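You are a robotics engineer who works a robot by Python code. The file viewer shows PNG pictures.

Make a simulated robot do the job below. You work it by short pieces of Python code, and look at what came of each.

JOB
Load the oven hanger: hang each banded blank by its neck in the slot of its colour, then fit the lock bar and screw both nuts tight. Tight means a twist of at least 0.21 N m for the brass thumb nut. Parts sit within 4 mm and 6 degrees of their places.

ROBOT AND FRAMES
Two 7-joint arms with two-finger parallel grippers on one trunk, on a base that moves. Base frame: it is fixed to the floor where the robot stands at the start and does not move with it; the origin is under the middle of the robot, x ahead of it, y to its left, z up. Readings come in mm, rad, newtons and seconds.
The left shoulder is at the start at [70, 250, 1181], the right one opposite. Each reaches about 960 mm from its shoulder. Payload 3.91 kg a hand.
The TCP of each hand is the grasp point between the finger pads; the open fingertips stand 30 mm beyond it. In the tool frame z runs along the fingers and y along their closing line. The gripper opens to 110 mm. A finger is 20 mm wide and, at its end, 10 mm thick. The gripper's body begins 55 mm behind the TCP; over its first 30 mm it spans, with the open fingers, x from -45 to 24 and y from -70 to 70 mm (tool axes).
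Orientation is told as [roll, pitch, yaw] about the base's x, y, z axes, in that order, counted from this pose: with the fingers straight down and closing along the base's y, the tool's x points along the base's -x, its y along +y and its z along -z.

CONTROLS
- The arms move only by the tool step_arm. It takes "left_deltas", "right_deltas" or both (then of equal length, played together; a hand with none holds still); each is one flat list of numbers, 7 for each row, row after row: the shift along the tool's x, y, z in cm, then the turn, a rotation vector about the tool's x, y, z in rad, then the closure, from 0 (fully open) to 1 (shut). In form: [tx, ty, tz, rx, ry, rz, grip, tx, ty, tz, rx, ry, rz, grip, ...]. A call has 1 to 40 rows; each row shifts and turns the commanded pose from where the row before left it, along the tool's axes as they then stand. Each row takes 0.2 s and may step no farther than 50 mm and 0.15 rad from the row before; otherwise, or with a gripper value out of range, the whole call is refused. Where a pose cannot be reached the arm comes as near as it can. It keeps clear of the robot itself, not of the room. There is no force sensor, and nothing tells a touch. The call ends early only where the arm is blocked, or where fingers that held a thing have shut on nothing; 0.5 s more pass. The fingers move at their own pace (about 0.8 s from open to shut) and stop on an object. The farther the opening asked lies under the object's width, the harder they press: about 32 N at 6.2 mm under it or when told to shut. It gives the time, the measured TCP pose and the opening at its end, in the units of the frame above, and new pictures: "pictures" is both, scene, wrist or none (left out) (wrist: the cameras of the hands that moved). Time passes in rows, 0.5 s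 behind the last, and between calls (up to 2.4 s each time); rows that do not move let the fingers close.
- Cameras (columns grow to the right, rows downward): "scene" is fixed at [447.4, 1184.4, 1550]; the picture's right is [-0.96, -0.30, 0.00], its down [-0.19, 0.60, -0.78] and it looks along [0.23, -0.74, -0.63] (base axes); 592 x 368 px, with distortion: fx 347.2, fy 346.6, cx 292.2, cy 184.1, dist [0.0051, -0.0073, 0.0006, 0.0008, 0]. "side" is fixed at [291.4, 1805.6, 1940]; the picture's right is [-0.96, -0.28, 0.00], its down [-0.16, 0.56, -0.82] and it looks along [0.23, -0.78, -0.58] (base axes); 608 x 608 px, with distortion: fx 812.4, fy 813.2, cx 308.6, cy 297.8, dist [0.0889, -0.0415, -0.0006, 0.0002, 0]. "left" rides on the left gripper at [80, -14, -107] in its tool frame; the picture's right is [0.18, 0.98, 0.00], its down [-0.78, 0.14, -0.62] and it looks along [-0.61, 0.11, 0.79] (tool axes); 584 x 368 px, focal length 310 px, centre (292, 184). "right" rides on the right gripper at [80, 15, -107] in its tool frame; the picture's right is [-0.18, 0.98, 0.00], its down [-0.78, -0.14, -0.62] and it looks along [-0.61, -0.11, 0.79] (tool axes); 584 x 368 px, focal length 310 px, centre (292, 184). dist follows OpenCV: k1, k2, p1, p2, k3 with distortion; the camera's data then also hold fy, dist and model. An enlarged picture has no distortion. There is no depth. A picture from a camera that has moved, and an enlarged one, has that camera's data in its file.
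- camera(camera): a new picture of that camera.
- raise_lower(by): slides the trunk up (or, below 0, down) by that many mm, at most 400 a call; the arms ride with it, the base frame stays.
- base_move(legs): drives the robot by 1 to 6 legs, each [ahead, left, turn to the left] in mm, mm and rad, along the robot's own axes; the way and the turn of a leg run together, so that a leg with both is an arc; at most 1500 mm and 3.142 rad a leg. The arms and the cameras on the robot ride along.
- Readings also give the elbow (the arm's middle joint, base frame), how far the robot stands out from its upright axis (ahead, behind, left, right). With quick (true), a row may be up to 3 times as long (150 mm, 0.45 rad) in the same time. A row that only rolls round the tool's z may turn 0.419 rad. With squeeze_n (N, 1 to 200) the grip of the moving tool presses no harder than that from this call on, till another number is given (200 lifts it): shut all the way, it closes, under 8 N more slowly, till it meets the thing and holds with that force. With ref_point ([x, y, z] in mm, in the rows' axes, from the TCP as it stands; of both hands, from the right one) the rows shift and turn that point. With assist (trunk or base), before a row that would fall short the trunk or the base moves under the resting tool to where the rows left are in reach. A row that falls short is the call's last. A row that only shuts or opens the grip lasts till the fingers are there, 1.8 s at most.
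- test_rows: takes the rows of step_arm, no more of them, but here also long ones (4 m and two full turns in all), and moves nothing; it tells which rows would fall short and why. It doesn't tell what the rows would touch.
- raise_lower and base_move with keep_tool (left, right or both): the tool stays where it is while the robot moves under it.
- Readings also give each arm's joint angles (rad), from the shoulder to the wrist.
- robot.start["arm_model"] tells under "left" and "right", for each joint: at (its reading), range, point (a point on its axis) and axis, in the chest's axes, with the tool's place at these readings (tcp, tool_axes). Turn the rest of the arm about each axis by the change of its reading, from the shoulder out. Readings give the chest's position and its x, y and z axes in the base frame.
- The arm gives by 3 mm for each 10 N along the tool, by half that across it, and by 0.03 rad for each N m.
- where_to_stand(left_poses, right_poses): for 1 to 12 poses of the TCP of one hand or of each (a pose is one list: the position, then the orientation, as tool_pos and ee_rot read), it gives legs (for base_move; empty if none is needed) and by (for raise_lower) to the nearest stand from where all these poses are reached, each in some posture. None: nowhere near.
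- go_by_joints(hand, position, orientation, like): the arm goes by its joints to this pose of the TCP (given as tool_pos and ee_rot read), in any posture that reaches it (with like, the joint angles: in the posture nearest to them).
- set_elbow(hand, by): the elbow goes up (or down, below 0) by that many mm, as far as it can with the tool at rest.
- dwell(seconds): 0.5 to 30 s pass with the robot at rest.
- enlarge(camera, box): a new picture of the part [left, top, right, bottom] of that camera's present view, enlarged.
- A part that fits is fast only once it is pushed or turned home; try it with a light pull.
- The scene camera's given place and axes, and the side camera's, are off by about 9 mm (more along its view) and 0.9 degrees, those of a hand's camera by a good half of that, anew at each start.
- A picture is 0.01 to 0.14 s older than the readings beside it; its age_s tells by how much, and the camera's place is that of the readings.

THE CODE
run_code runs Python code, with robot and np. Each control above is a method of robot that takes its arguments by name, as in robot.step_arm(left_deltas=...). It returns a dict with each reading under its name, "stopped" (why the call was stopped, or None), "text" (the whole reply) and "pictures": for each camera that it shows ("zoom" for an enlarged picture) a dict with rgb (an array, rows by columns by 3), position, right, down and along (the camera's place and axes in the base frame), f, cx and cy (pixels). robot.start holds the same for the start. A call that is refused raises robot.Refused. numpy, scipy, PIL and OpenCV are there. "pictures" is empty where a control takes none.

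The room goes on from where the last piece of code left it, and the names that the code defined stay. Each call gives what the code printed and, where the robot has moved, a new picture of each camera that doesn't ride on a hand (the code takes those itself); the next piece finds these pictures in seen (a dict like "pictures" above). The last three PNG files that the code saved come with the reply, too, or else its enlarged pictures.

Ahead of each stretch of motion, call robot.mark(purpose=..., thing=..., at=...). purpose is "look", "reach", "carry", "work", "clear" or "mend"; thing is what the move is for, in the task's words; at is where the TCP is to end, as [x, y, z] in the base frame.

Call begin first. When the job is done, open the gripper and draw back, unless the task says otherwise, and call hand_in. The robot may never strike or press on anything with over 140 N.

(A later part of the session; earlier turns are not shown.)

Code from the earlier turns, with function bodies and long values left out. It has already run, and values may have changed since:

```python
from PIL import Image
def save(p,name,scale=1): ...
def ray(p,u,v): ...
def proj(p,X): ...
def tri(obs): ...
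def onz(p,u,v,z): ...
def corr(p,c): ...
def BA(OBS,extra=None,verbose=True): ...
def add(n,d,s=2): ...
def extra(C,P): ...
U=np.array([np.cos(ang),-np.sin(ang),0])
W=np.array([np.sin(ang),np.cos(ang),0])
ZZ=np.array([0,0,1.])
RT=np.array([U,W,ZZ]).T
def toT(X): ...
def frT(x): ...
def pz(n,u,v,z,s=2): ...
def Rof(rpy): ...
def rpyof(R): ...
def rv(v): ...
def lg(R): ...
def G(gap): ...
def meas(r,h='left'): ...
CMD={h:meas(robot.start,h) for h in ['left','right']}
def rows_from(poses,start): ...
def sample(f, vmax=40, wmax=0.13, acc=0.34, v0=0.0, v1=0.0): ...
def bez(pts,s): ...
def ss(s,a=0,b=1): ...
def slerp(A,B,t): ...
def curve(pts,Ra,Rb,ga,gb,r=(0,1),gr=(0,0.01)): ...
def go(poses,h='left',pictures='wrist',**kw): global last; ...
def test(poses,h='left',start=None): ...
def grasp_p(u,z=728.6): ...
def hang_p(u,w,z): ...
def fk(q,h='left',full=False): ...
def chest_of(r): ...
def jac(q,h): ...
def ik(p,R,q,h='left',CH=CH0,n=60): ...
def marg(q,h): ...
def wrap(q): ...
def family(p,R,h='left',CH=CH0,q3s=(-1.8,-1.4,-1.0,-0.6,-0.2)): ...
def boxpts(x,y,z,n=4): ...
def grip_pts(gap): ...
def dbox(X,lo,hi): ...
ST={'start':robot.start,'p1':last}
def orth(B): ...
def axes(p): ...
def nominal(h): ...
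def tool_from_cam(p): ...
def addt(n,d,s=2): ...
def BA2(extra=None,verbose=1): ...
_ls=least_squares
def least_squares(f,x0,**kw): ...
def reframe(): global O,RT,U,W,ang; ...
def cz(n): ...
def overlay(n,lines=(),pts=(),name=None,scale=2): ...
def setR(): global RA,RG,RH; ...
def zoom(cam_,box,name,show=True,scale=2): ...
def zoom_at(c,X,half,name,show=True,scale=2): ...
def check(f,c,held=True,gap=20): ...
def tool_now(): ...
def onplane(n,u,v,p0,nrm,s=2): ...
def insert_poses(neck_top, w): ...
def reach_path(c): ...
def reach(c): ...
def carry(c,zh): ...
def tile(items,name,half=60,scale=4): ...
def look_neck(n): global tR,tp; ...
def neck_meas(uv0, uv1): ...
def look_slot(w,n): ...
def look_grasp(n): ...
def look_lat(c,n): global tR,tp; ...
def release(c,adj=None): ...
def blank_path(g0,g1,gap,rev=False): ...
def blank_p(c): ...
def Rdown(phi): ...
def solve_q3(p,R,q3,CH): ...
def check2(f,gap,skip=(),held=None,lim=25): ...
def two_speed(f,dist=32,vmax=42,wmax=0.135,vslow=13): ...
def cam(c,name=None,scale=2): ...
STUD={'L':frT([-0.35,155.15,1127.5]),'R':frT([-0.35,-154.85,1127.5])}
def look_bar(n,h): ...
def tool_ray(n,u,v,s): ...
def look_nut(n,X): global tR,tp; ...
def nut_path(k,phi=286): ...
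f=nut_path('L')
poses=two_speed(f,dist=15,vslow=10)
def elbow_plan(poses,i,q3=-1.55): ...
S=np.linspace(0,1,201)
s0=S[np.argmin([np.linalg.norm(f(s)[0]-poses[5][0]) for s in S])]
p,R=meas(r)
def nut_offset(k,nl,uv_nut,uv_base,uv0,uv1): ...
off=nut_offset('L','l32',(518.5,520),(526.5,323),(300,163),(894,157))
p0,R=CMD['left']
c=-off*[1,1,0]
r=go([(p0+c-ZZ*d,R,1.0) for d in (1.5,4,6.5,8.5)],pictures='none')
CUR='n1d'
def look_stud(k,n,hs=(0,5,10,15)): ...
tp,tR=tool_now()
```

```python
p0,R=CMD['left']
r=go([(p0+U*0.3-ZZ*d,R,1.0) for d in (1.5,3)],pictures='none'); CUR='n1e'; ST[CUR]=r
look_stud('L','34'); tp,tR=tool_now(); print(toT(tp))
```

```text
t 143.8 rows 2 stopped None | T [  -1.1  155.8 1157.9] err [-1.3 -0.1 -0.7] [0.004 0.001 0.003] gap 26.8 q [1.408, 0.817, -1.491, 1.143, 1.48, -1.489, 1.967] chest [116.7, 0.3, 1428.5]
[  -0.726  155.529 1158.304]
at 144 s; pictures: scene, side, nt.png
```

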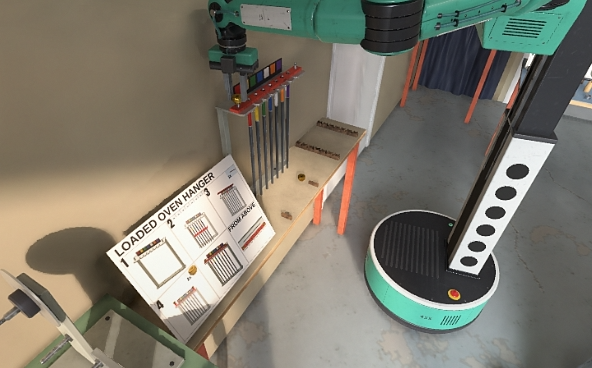

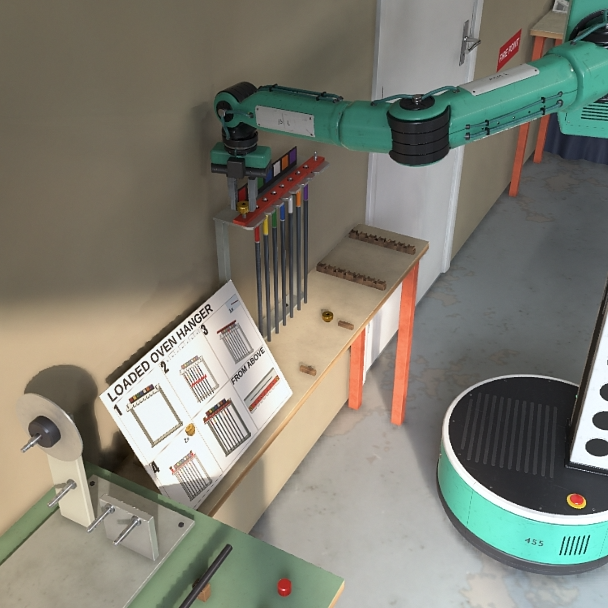

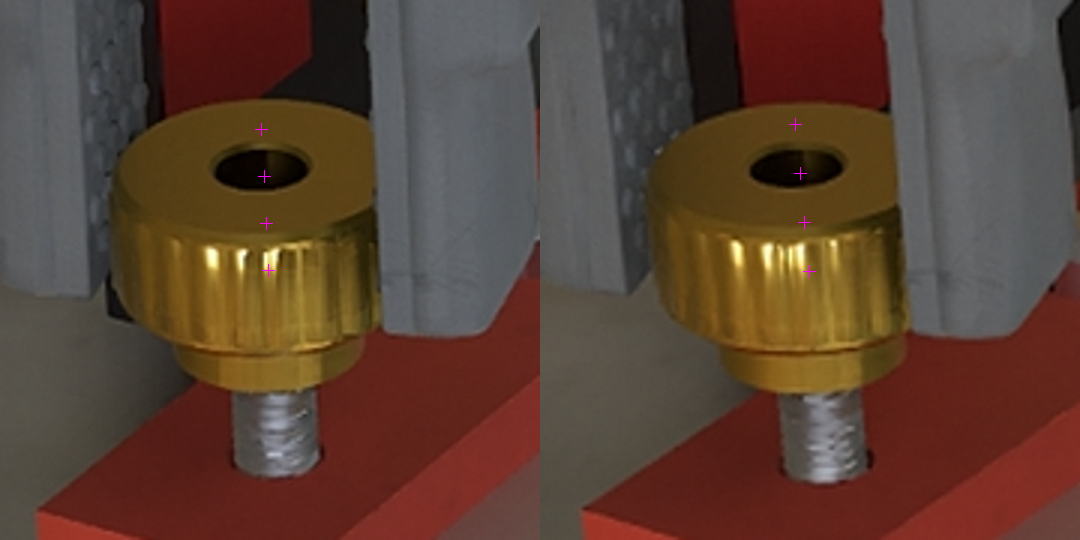

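```python
p0,R=CMD['left']
r=go([(p0-ZZ*d,R,1.0) for d in (1.3,2.5)],pictures='none'); CUR='n1f'; ST[CUR]=r
look_stud('L','35'); tp,tR=tool_now(); print(toT(tp))
```

```text
t 144.4 rows 2 stopped None | T [   0.6  156.  1155.7] err [ 0.4  0.2 -0.4] [0.004 0.001 0.003] gap 26.8 q [1.405, 0.815, -1.491, 1.14, 1.478, -1.485, 1.965] chest [116.7, 0.2, 1428.5]
[   0.339  155.64  1156.04 ]
at 144 s; pictures: scene, side, nt.png
```

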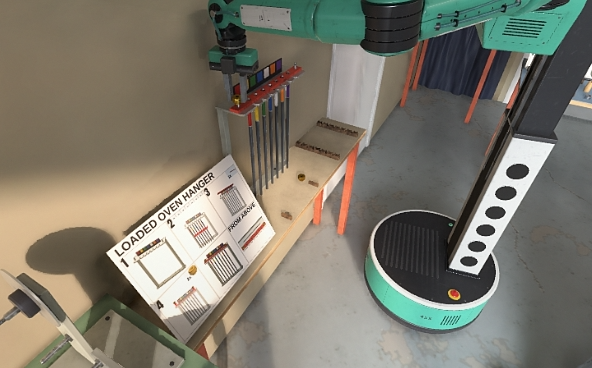

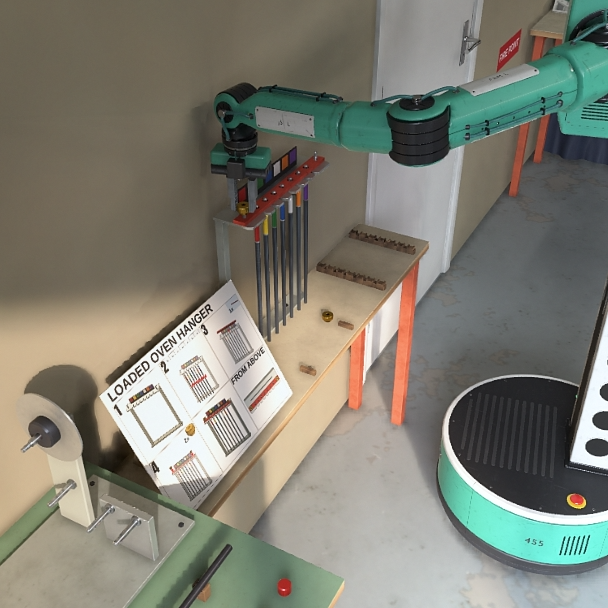

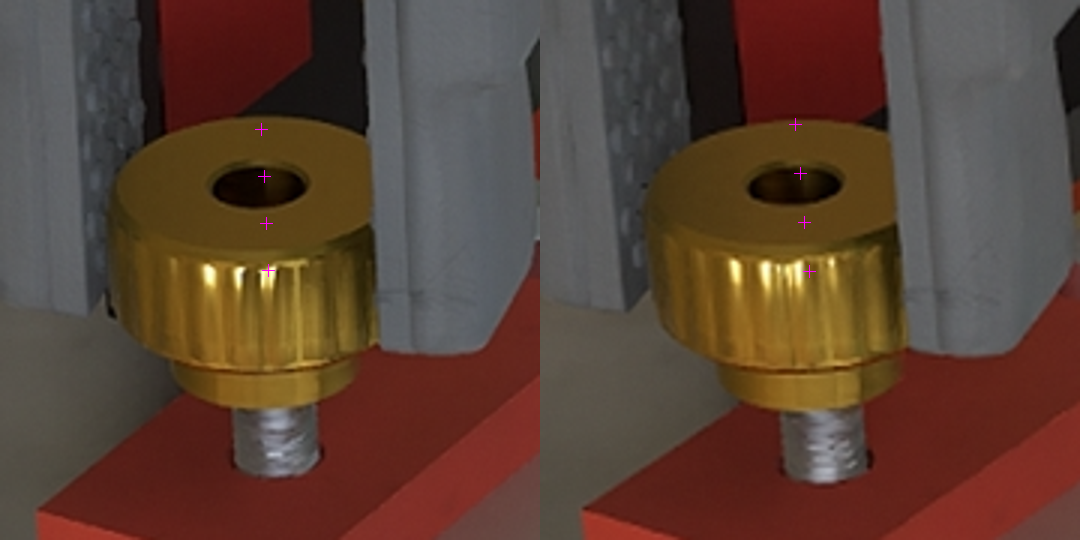

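```python
p0,R=CMD['left']
r=go([(p0-U*0.6-W*0.3-ZZ*d,R,1.0) for d in (1.3,2.5)],pictures='none'); CUR='n1g'; ST[CUR]=r
look_stud('L','36'); tp,tR=tool_now(); print(toT(tp)); look_nut('36',tp+tR@[0,0,20])
```

```text
t 145.1 rows 2 stopped None | T [  -1.8  155.4 1152.4] err [-1.3 -0.1 -1.2] [0.004 0.001 0.003] gap 26.8 q [1.4, 0.817, -1.491, 1.143, 1.477, -1.482, 1.967] chest [116.6, 0.3, 1428.5]
[  -2.439  155.126 1153.052]
at 145 s; pictures: scene, side, nt.png, l36_o.png
```

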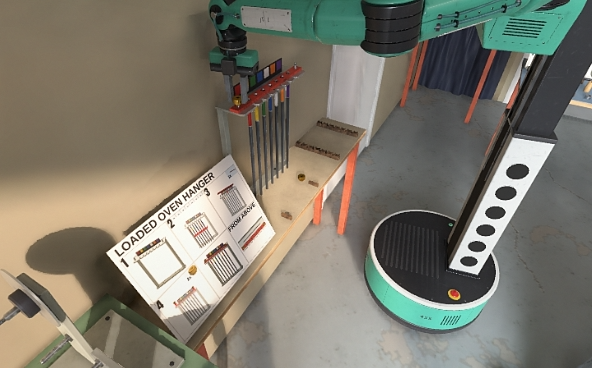

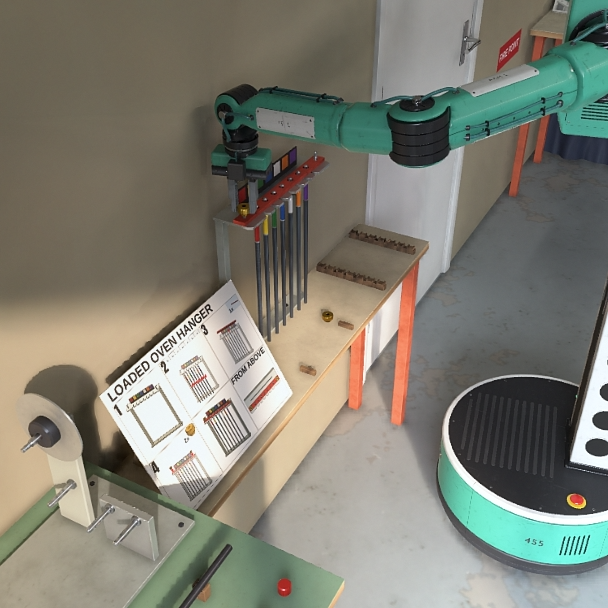

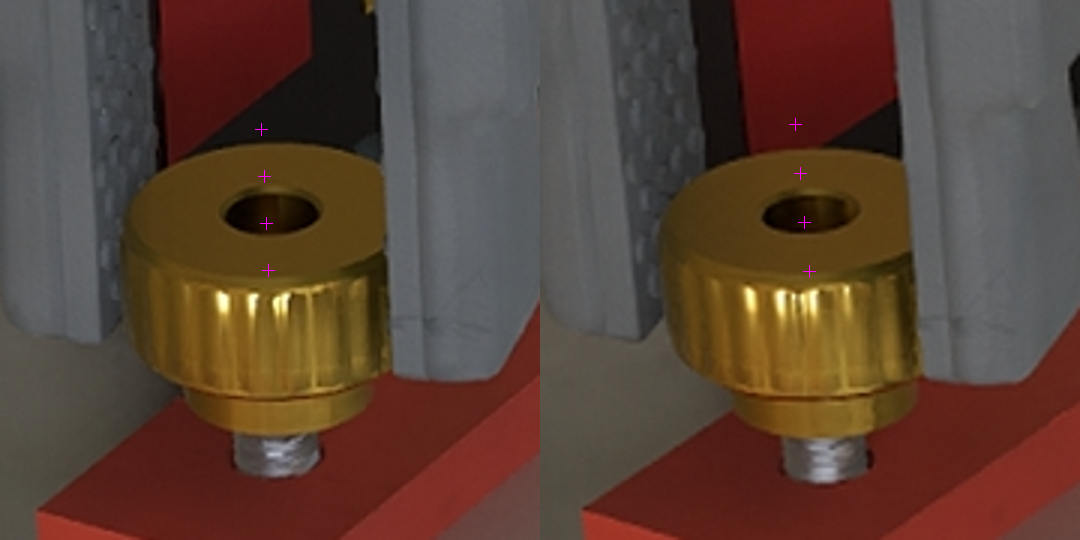

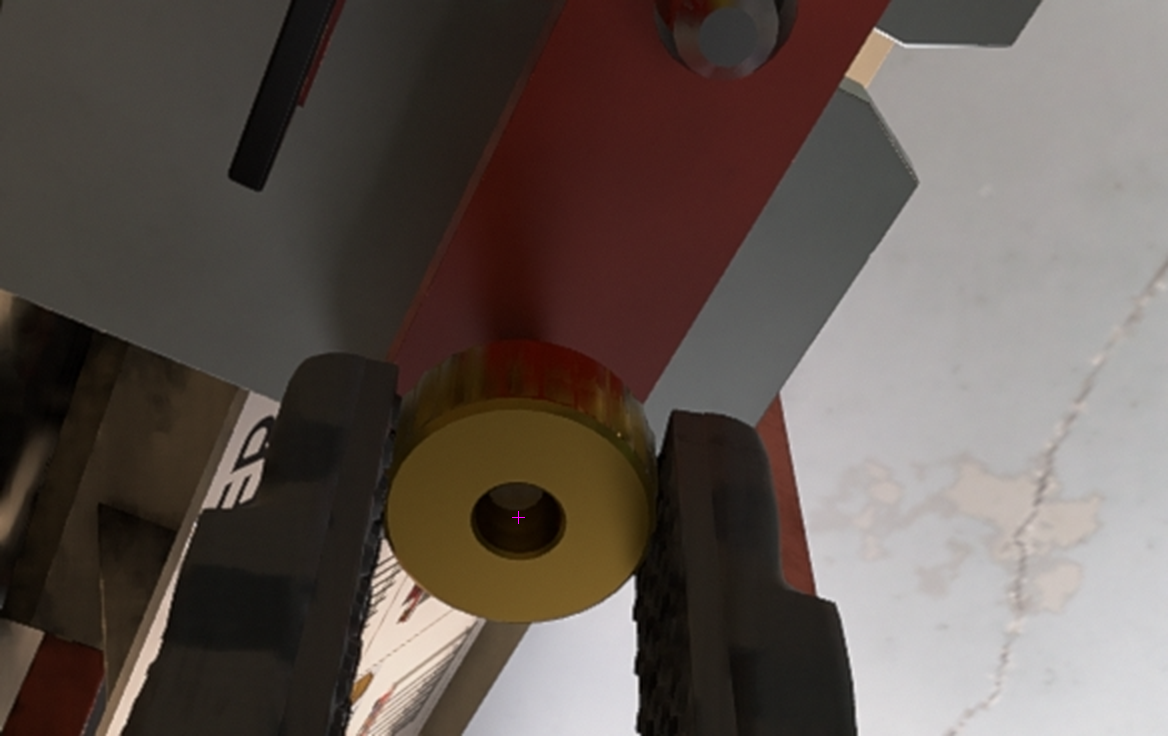

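```python
p0,R=CMD['left']
r=go([(p0+U*0.2-ZZ*d,R,1.0) for d in (1.7,3.5,5.2,6.5)],pictures='none'); CUR='n1h'; ST[CUR]=r
look_stud('L','37',hs=(-2.2,0,5)); tp,tR=tool_now(); print(toT(tp)); look_nut('37',tp+tR@[0,0,20])
```

```text
t 146.0 rows 4 stopped None | T [   0.1  156.6 1151.4] err [0.4 1.  4.3] [0.003 0.001 0.003] gap 26.8 q [1.396, 0.813, -1.489, 1.136, 1.477, -1.478, 1.963] chest [116.1, -0.1, 1428.6]
[  -0.471  156.328 1151.865]
at 146 s; pictures: scene, side, nt.png, l37_o.png
```

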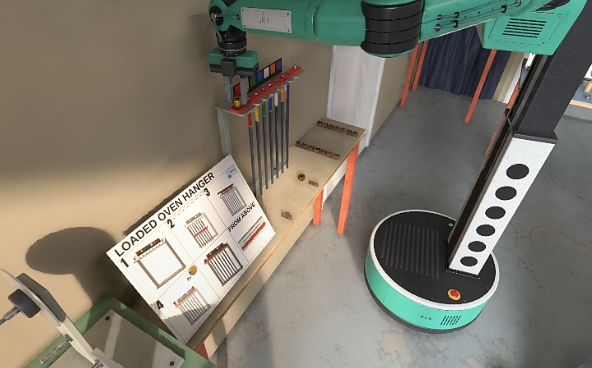

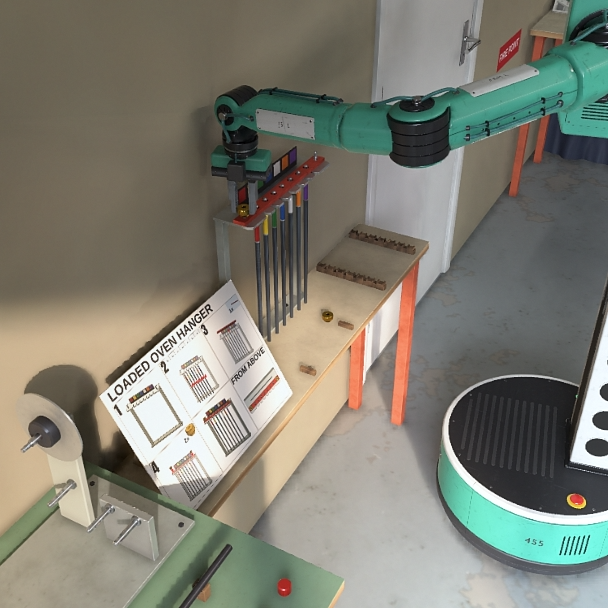

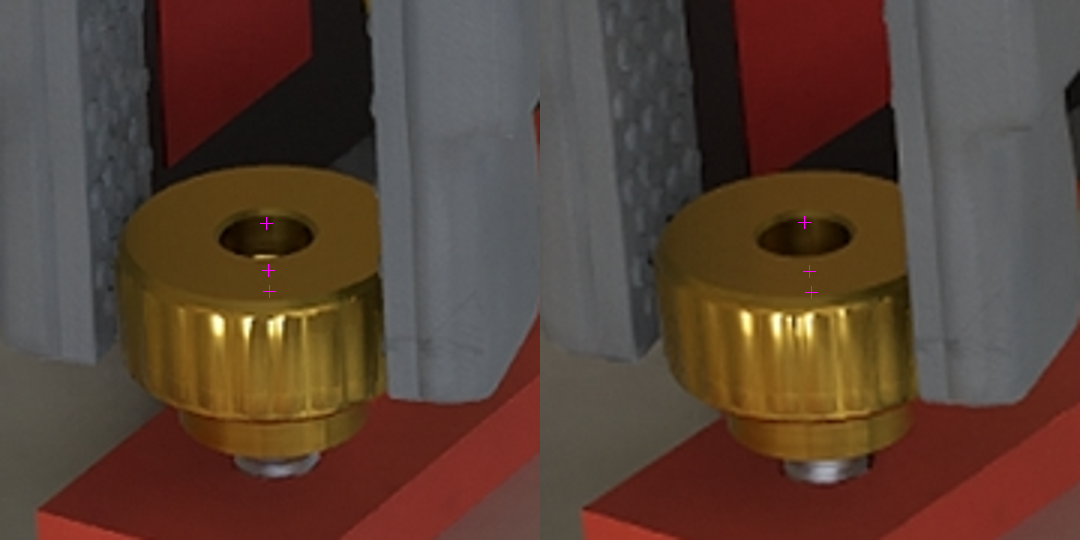

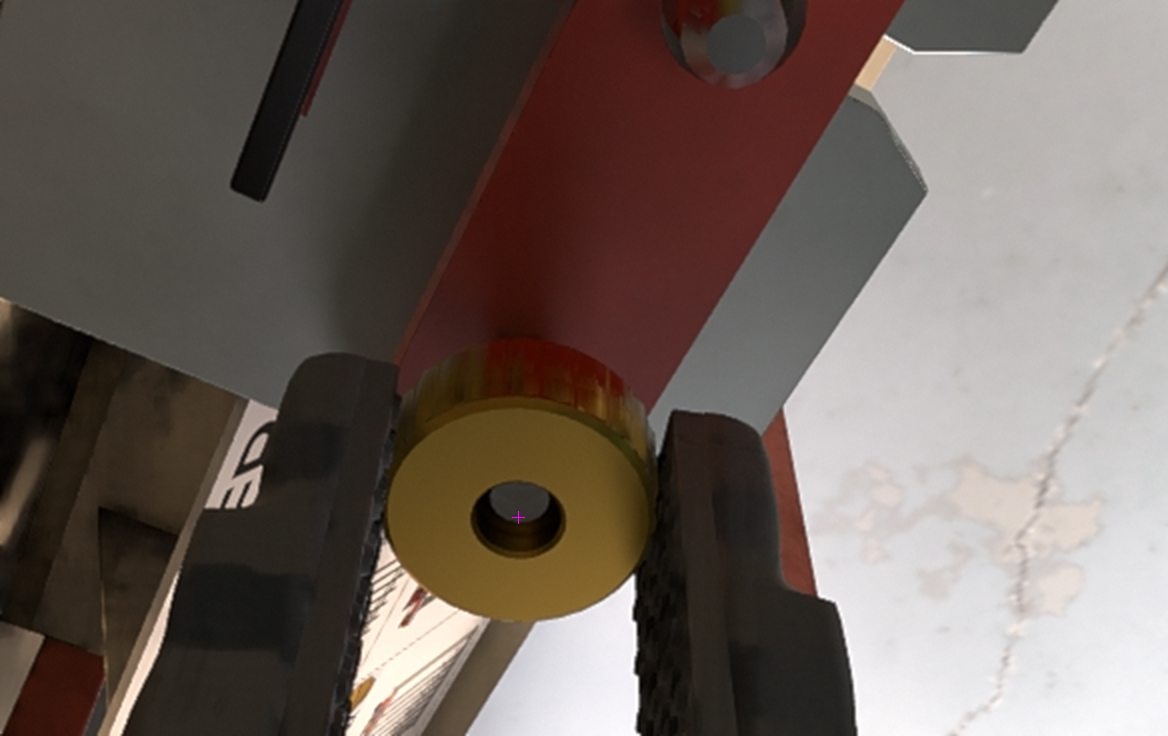

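```python
STR=[0.2,0.385,0.4,0.4,0.4,0.4,0.4,0.4,0.4,0.385,0.2]   # 3.97 rad
def roll(p,R,steps,g):
    out=[]
    for a in steps: R=R@rv([0,0,a]); out.append((p,R,g))
    return out
def phi_of(R): x=R[:,0]@RT; return np.degrees(np.arctan2(x[1],x[0]))%360
p0,R=CMD['left']
robot.mark(purpose='work',thing='brass thumb nut',at=(STUD['L']+ZZ*18).tolist())
p1=p0+ZZ*1.2; R1=R@rv([0,0,0.14])
r=go([(p1,R1,1.0)]+roll(p1,R1,[0.3]+[0.37]*9+[0.2],1.0),pictures='none'); CUR='n1i'; ST[CUR]=r
print(phi_of(meas(r)[1]))
look_stud('L','38',hs=(-2.2,0,5)); tp,tR=tool_now(); print(toT(tp)); look_nut('38',tp+tR@[0,0,20])
```

```text
t 148.8 rows 12 stopped None | T [  -0.4  156.1 1151. ] err [-0.2  0.6  2.7] [-0.002 -0.001  0.   ] gap 26.8 q [1.426, 0.817, -1.55, 1.138, 1.515, -1.447, -2.009] chest [115.4, 0.8, 1429.3]
58.55480978891215
[  -0.789  156.038 1150.826]
at 149 s; pictures: scene, side, nt.png, l38_o.png
```

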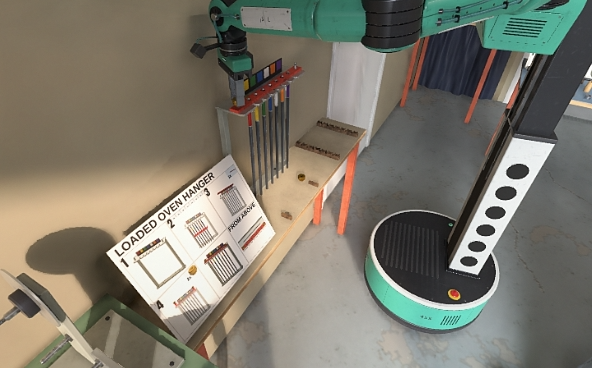

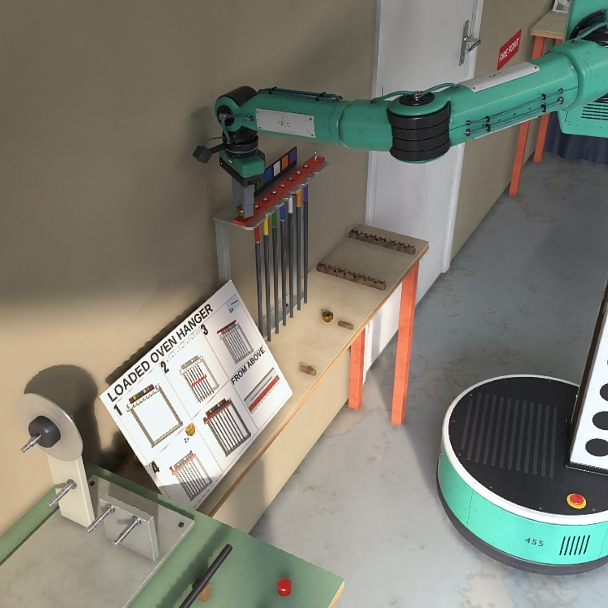

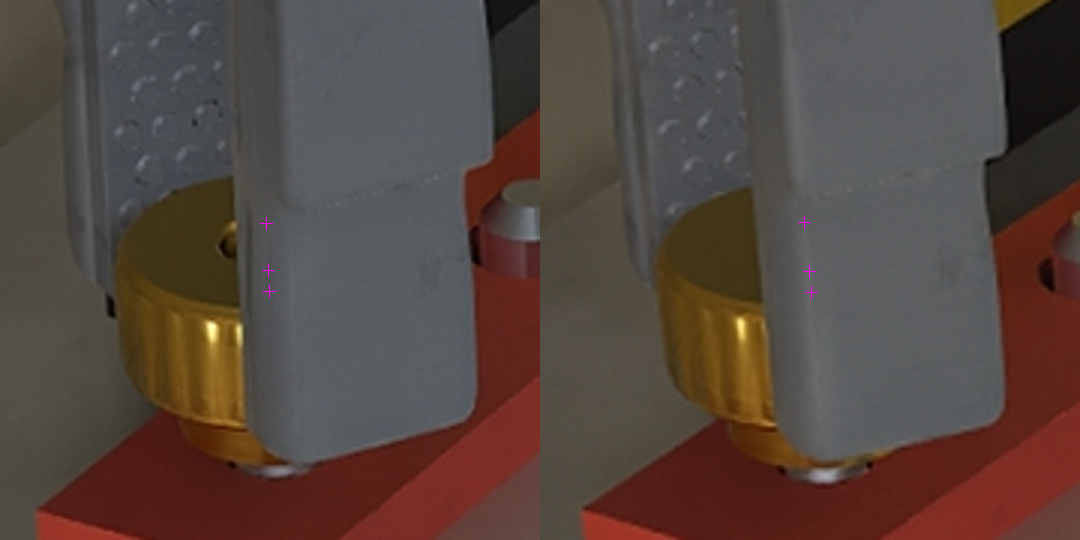

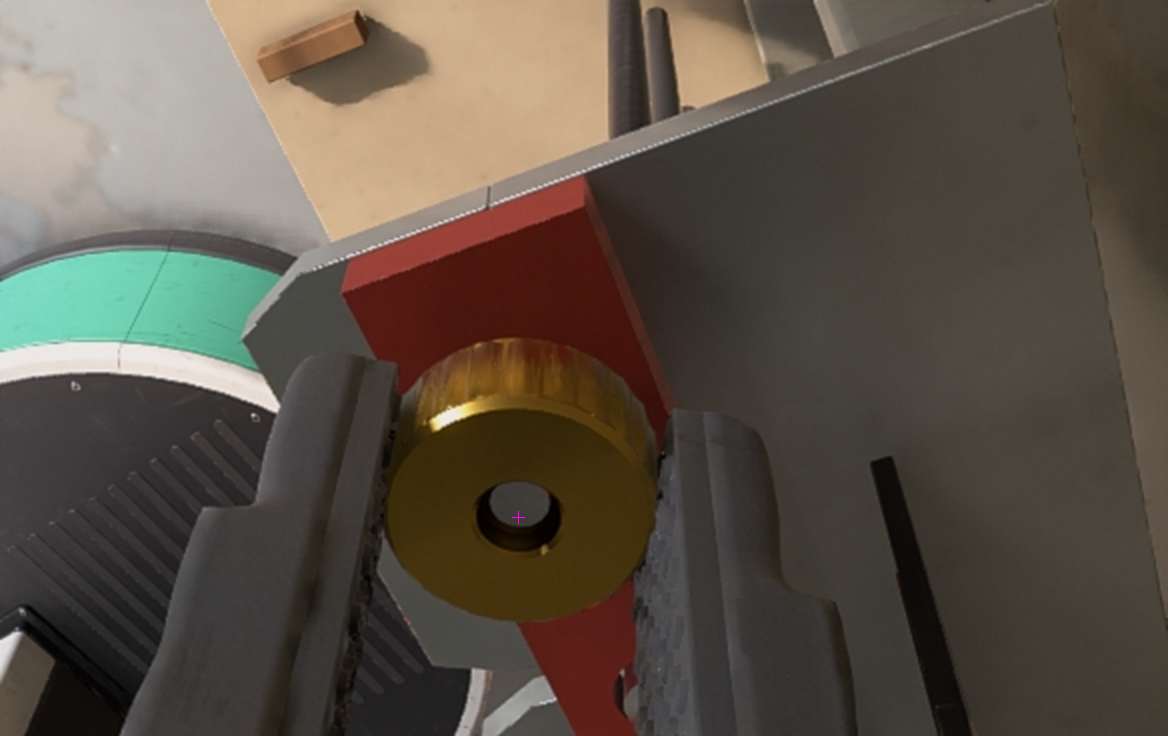

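```python
def cycle(dz=0.8,**kw):
    p0,R=CMD['left']; go_=G(36)
    back=roll(p0,R,[-a for a in STR],go_); Rb=back[-1][1]
    p1=p0-ZZ*dz; R1=Rb@rv([0,0,0.14])
    poses=[(p0,R,go_)]+back+[(p0,Rb,1.0),(p1,R1,1.0)]+roll(p1,R1,[0.35]+[0.405]*8+[0.24],1.0)
    return go(poses,pictures='none',**kw)
for i in range(3): r=cycle(dz=0.6)
CUR='n1j'; ST[CUR]=r; print(phi_of(meas(r)[1]))
look_stud('L','39',hs=(-2.2,0,5)); tp,tR=tool_now(); print(toT(tp)); look_nut('39',tp+tR@[0,0,20])
```

```text
t 154.9 rows 24 stopped None | T [  -0.3  155.3 1146.5] err [-0.1 -0.2 -1.2] [-0.003  0.001  0.001] gap 26.8 q [1.429, 0.817, -1.566, 1.136, 1.525, -1.438, -2.009] chest [115.7, 0.8, 1428.6]
t 160.9 rows 24 stopped None | T [   0.3  156.  1145.9] err [ 0.5  0.4 -1.2] [0.001 0.003 0.001] gap 26.7 q [1.428, 0.815, -1.562, 1.138, 1.52, -1.44, -2.007] chest [115.3, 0.7, 1429.0]
t 167.0 rows 24 stopped None | T [  -0.2  157.3 1144.3] err [-0.   1.7 -2.2] [-0.002  0.001  0.006] gap 26.7 q [1.421, 0.815, -1.552, 1.134, 1.515, -1.443, -2.004] chest [115.8, 0.8, 1428.7]
58.89858446599066
[  -0.1    156.575 1144.904]
at 167 s; pictures: scene, side, nt.png, l39_o.png
```

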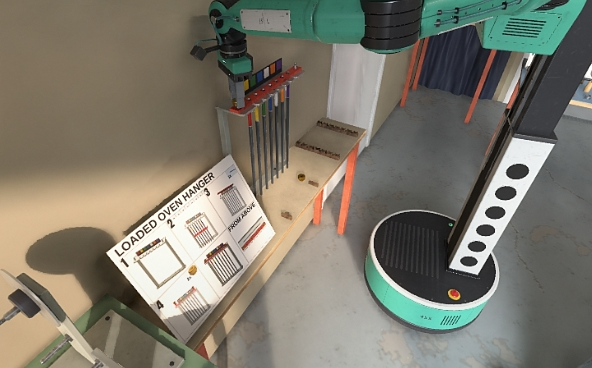

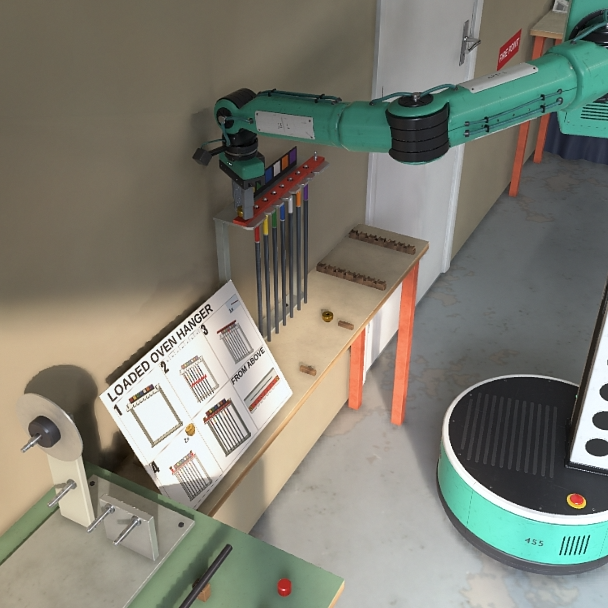

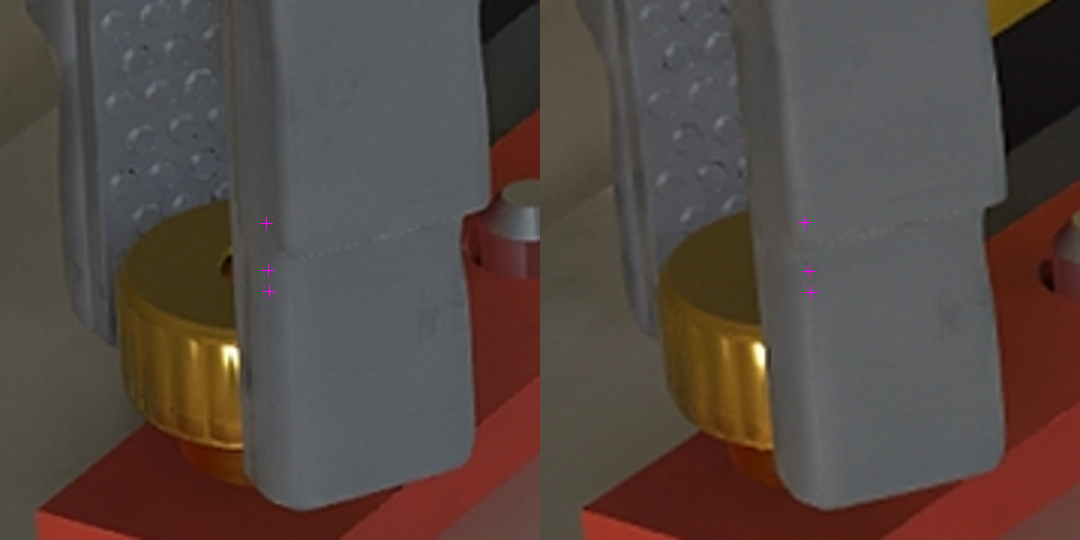

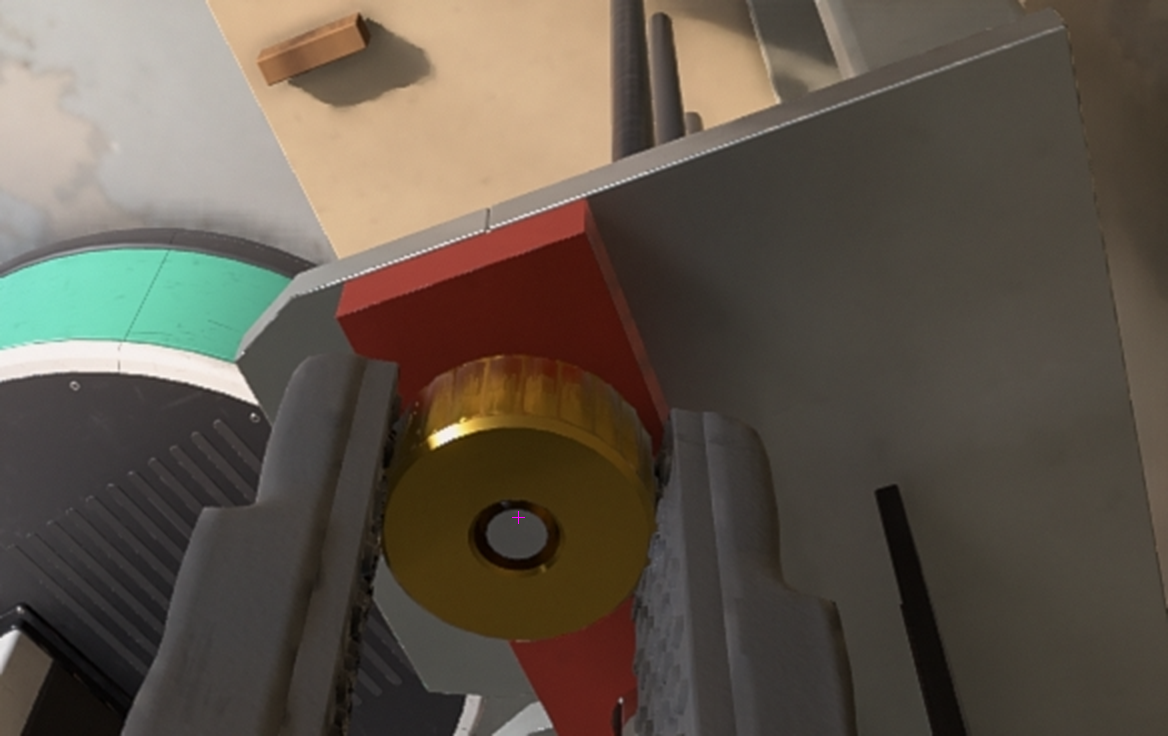

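```python
for i in range(3):
    r=cycle(dz=0.7,squeeze_n=20)
    if (lg(meas(r)[1]@CMD['left'][1].T))[2]>0.011: break
CUR='n1k'; ST[CUR]=r; print(phi_of(meas(r)[1]))
look_stud('L','40',hs=(-2.2,0,5)); tp,tR=tool_now(); print(toT(tp),lg(tR@CMD['left'][1].T)); look_nut('40',tp+tR@[0,0,20])
```

```text
t 173.3 rows 24 stopped None | T [  -0.6  156.4 1144. ] err [-0.4  0.8 -1.8] [-0.002  0.001  0.001] gap 26.9 q [1.422, 0.815, -1.557, 1.134, 1.518, -1.44, -2.009] chest [115.7, 0.9, 1428.6]
t 179.8 rows 24 stopped None | T [  -0.9  155.9 1143.5] err [-0.6  0.4 -1.6] [-0.002  0.001  0.001] gap 27.1 q [1.424, 0.815, -1.562, 1.133, 1.522, -1.435, -2.009] chest [116.6, 0.6, 1428.7]
t 186.7 rows 24 stopped None | T [  -1.2  154.2 1142.8] err [-1.  -1.3 -1.6] [-0.002  0.002  0.01 ] gap 27.1 q [1.414, 0.813, -1.546, 1.133, 1.513, -1.442, -2.0] chest [114.5, 0.5, 1430.0]
59.12776758404299
[  -1.39   154.458 1143.79 ] [-0.001  0.001  0.01 ]
at 187 s; pictures: scene, side, nt.png, l40_o.png
```

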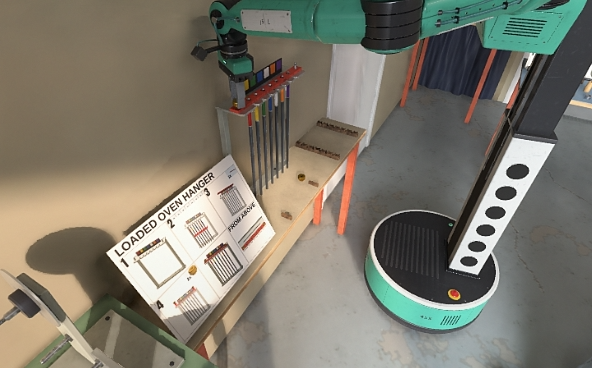

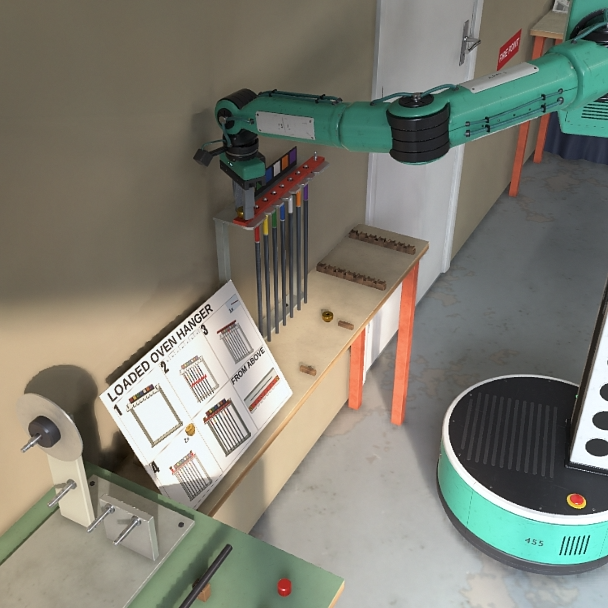

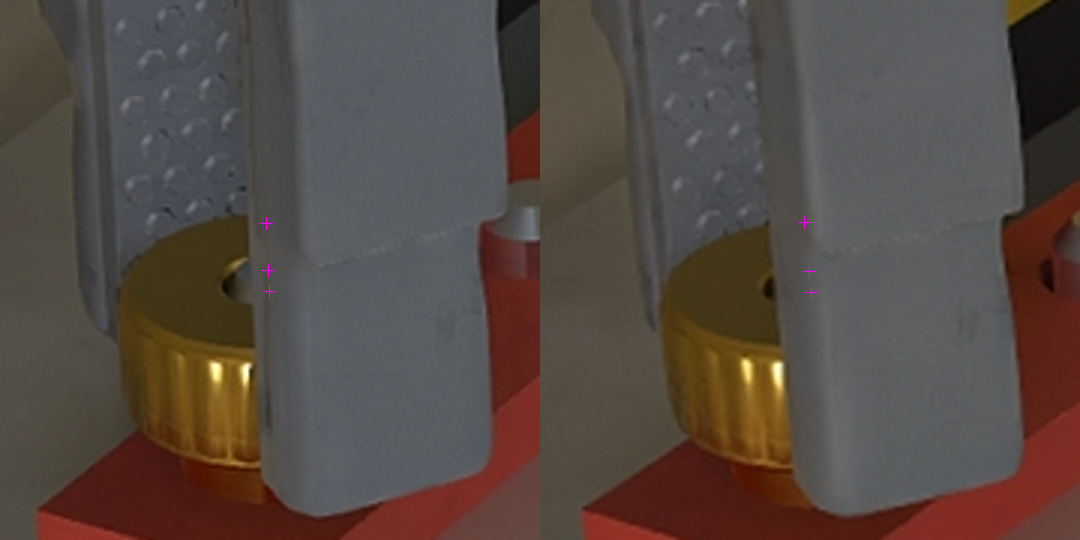

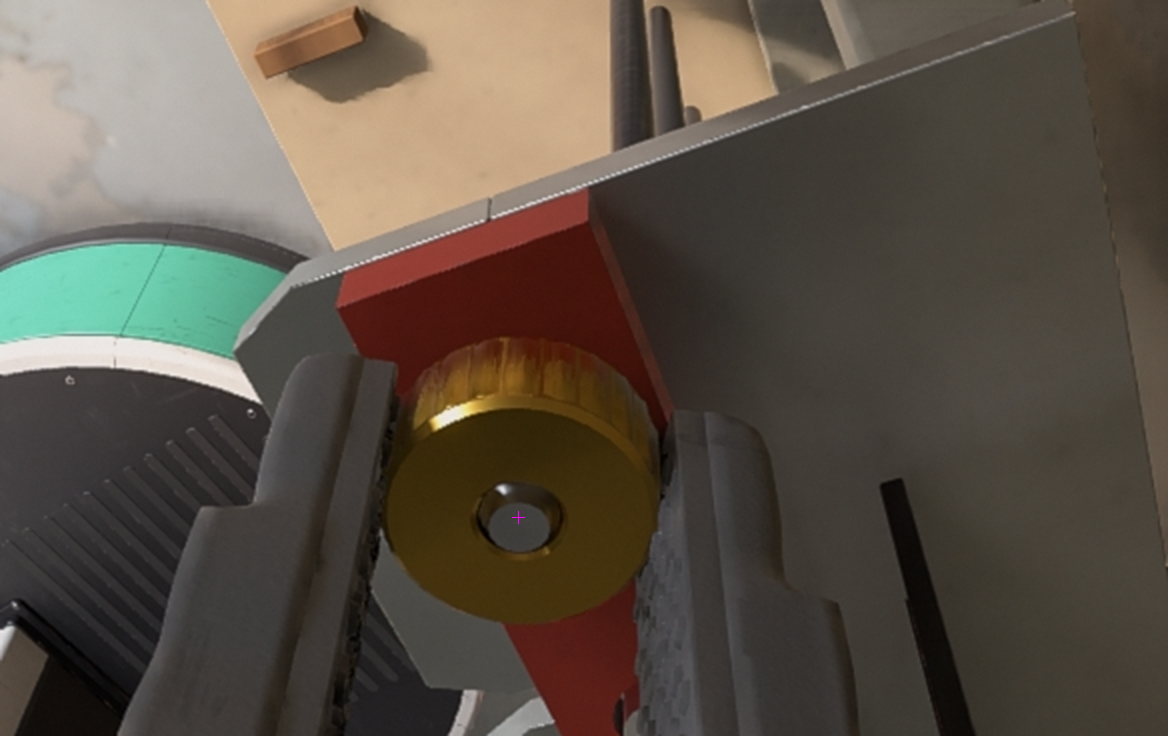

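```python
def yaw_err():
    tp,tR=tool_now(); return round(float(lg(tR@CMD['left'][1].T)[2]),4)
y0=yaw_err(); p0,R=CMD['left']
go([(p0,R,G(36))],pictures='none'); y1=yaw_err(); print('loaded',y0,'free',y1,'torque',(y0-y1)/0.03)
back=roll(p0,R,[-.2,-.36,-.36,-.2],G(36))
r=go(back+[(p0,back[-1][1],1.0)],pictures='none',squeeze_n=25); CUR='n1l'; ST[CUR]=r; print(yaw_err())
def nut_close(k,n):
    X=STUD[k]-ZZ*10; zoom_at('side',X,42,'s'+n,show=False); return ('s'+n,X,[])
A=nut_close('L','41'); tile([A],'nt',half=60,scale=5)
```

```text
t 187.5 rows 1 stopped None | T [  -0.6  155.  1142.6] err [-0.4 -0.6 -1.8] [ 0.001 -0.004  0.008] gap 36.1 q [1.414, 0.815, -1.546, 1.138, 1.508, -1.435, -1.998] chest [114.9, 0.7, 1429.9]
loaded 0.0103 free 0.0096 torque 0.023333333333333366
t 189.4 rows 5 stopped None | T [  -0.5  154.9 1142.5] err [-0.3 -0.7 -1.9] [ 0.001 -0.     0.014] gap 27.0 q [1.412, 0.815, -1.545, 1.138, 1.506, -1.44, -0.876] chest [116.9, 1.3, 1429.3]
0.0135
at 189 s; pictures: scene, side, nt.png
```

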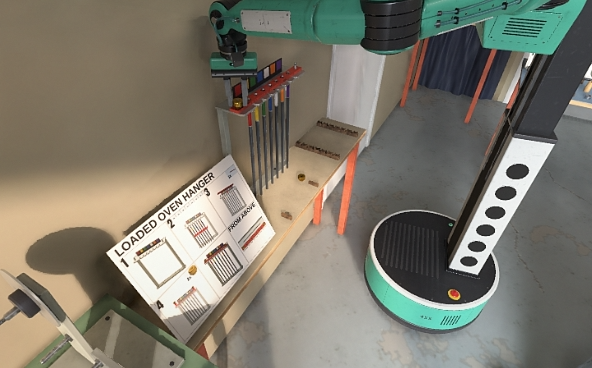

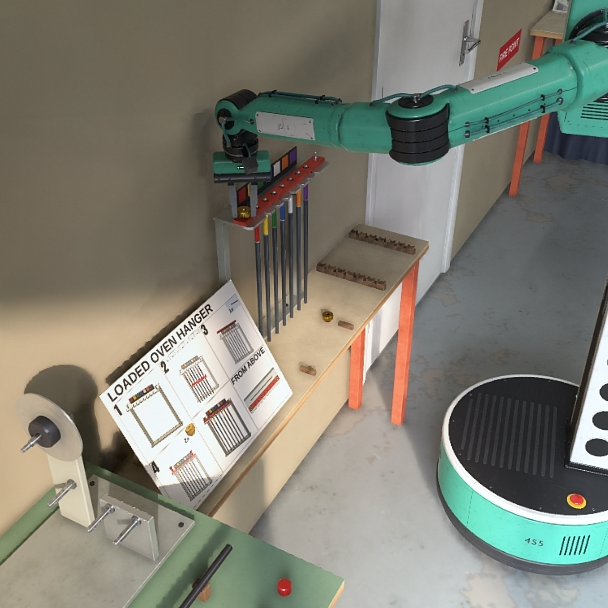

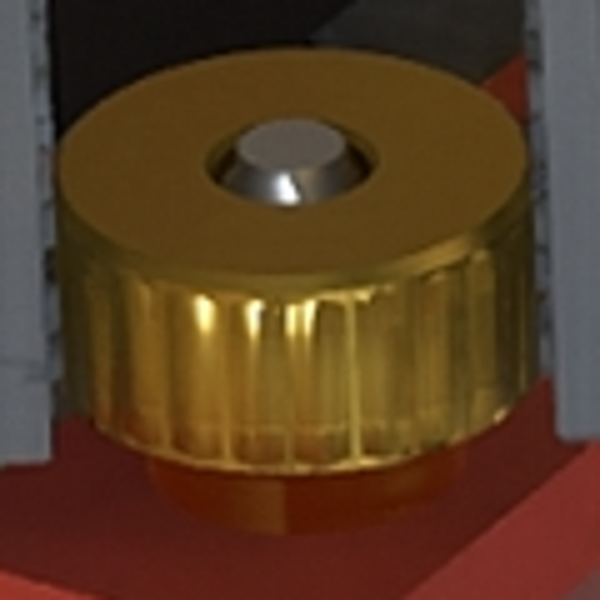

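```python
def hand_nut(n):
    p=zoom('left',[226,120,326,183],'l'+n,show=False); return p['rgb']
def twist_test(k,n,steps):
    A=nut_close(k,n+'a'); h0=hand_nut(n+'a'); y0=yaw_err(); p0,R=CMD['left']
    r=go(roll(p0,R,steps,1.0),pictures='none'); y1=yaw_err(); print('yaw lag',y0,y1,'torque ~',(y1-y0)/0.03)
    B=nut_close(k,n+'b'); h1=hand_nut(n+'b'); tile([A,B],'nt',half=60,scale=5); Image.fromarray(np.hstack([h0,h1])).save('hn.png')
twist_test('L','42',[0.13,0.13,0.133])
```

```text
t 190.8 rows 3 stopped None | T [  -0.5  155.1 1142.5] err [-0.2 -0.5 -1.9] [-0.003  0.     0.009] gap 26.9 q [1.405, 0.813, -1.529, 1.133, 1.501, -1.447, -1.276] chest [116.6, 1.4, 1429.3]
yaw lag 0.0135 0.0087 torque ~ -0.16000000000000003
at 191 s; pictures: scene, side, nt.png, hn.png
```

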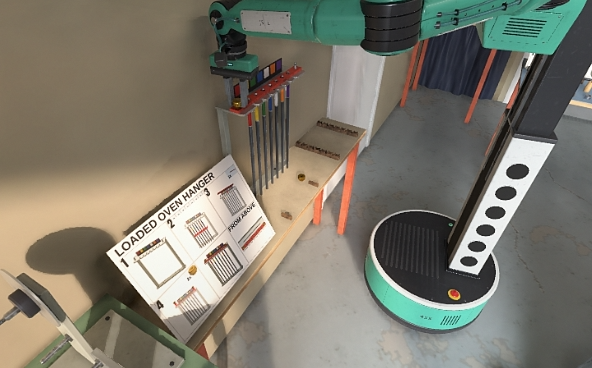

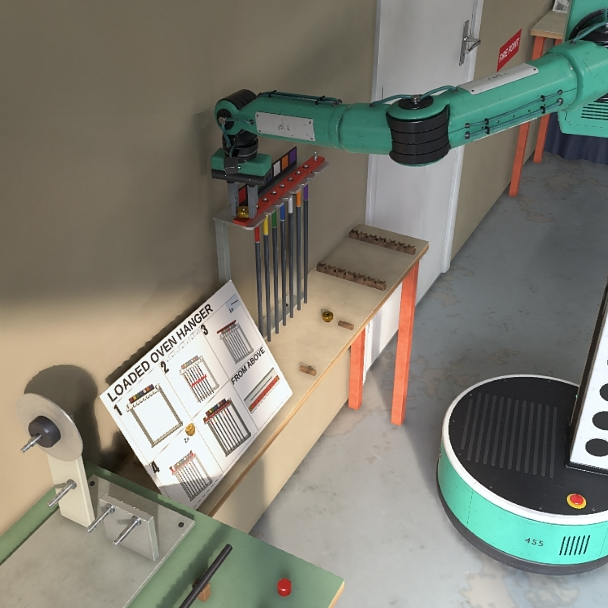

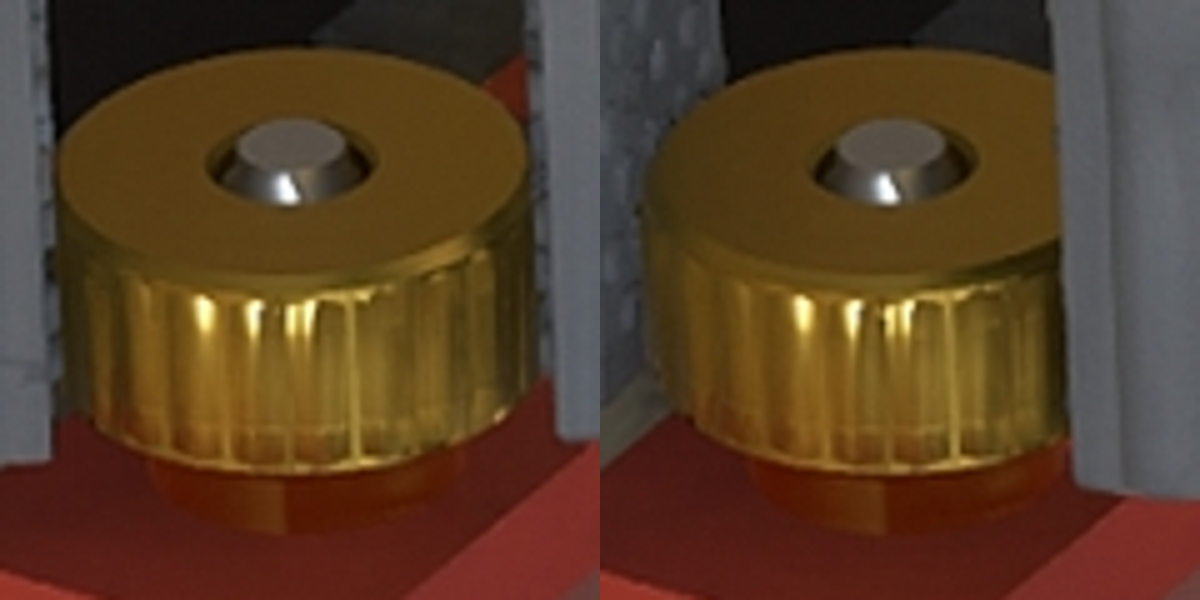

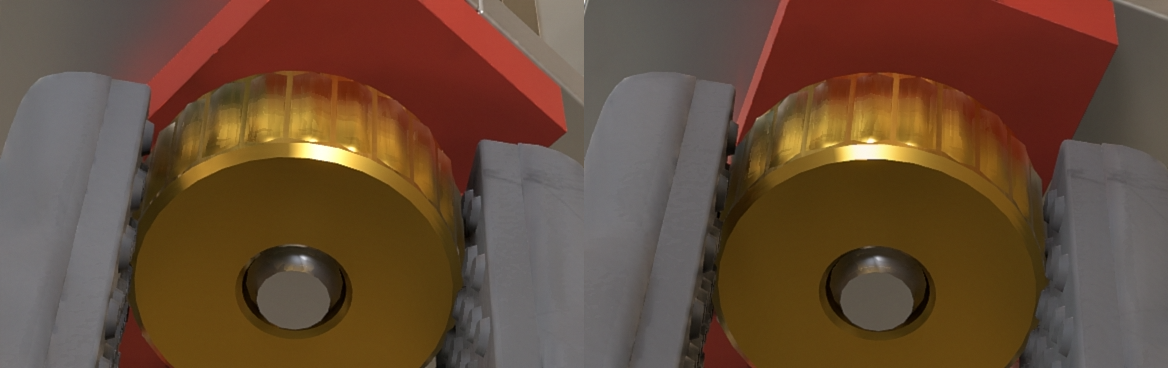

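```python
p0,R=CMD['left']; go([(p0,R,1.0)],pictures='none',squeeze_n=200)
twist_test('L','43',[0.13,0.13,0.133])
pa=zoom('left',[0,0,330,208],'l43w',show=False)
```

```text
t 191.3 rows 1 stopped None | T [  -0.5  155.1 1142.5] err [-0.2 -0.5 -1.9] [-0.003  0.     0.007] gap 26.6 q [1.405, 0.815, -1.529, 1.136, 1.501, -1.447, -1.276] chest [117.1, 1.4, 1429.2]
t 192.4 rows 3 stopped None | T [  -0.6  154.8 1143. ] err [-0.4 -0.8 -1.4] [-0.003 -0.001  0.014] gap 26.6 q [1.415, 0.815, -1.546, 1.136, 1.513, -1.44, -1.662] chest [116.2, 1.0, 1428.2]
yaw lag 0.0074 0.0145 torque ~ 0.2366666666666667
at 192 s; pictures: scene, side, nt.png, hn.png
```

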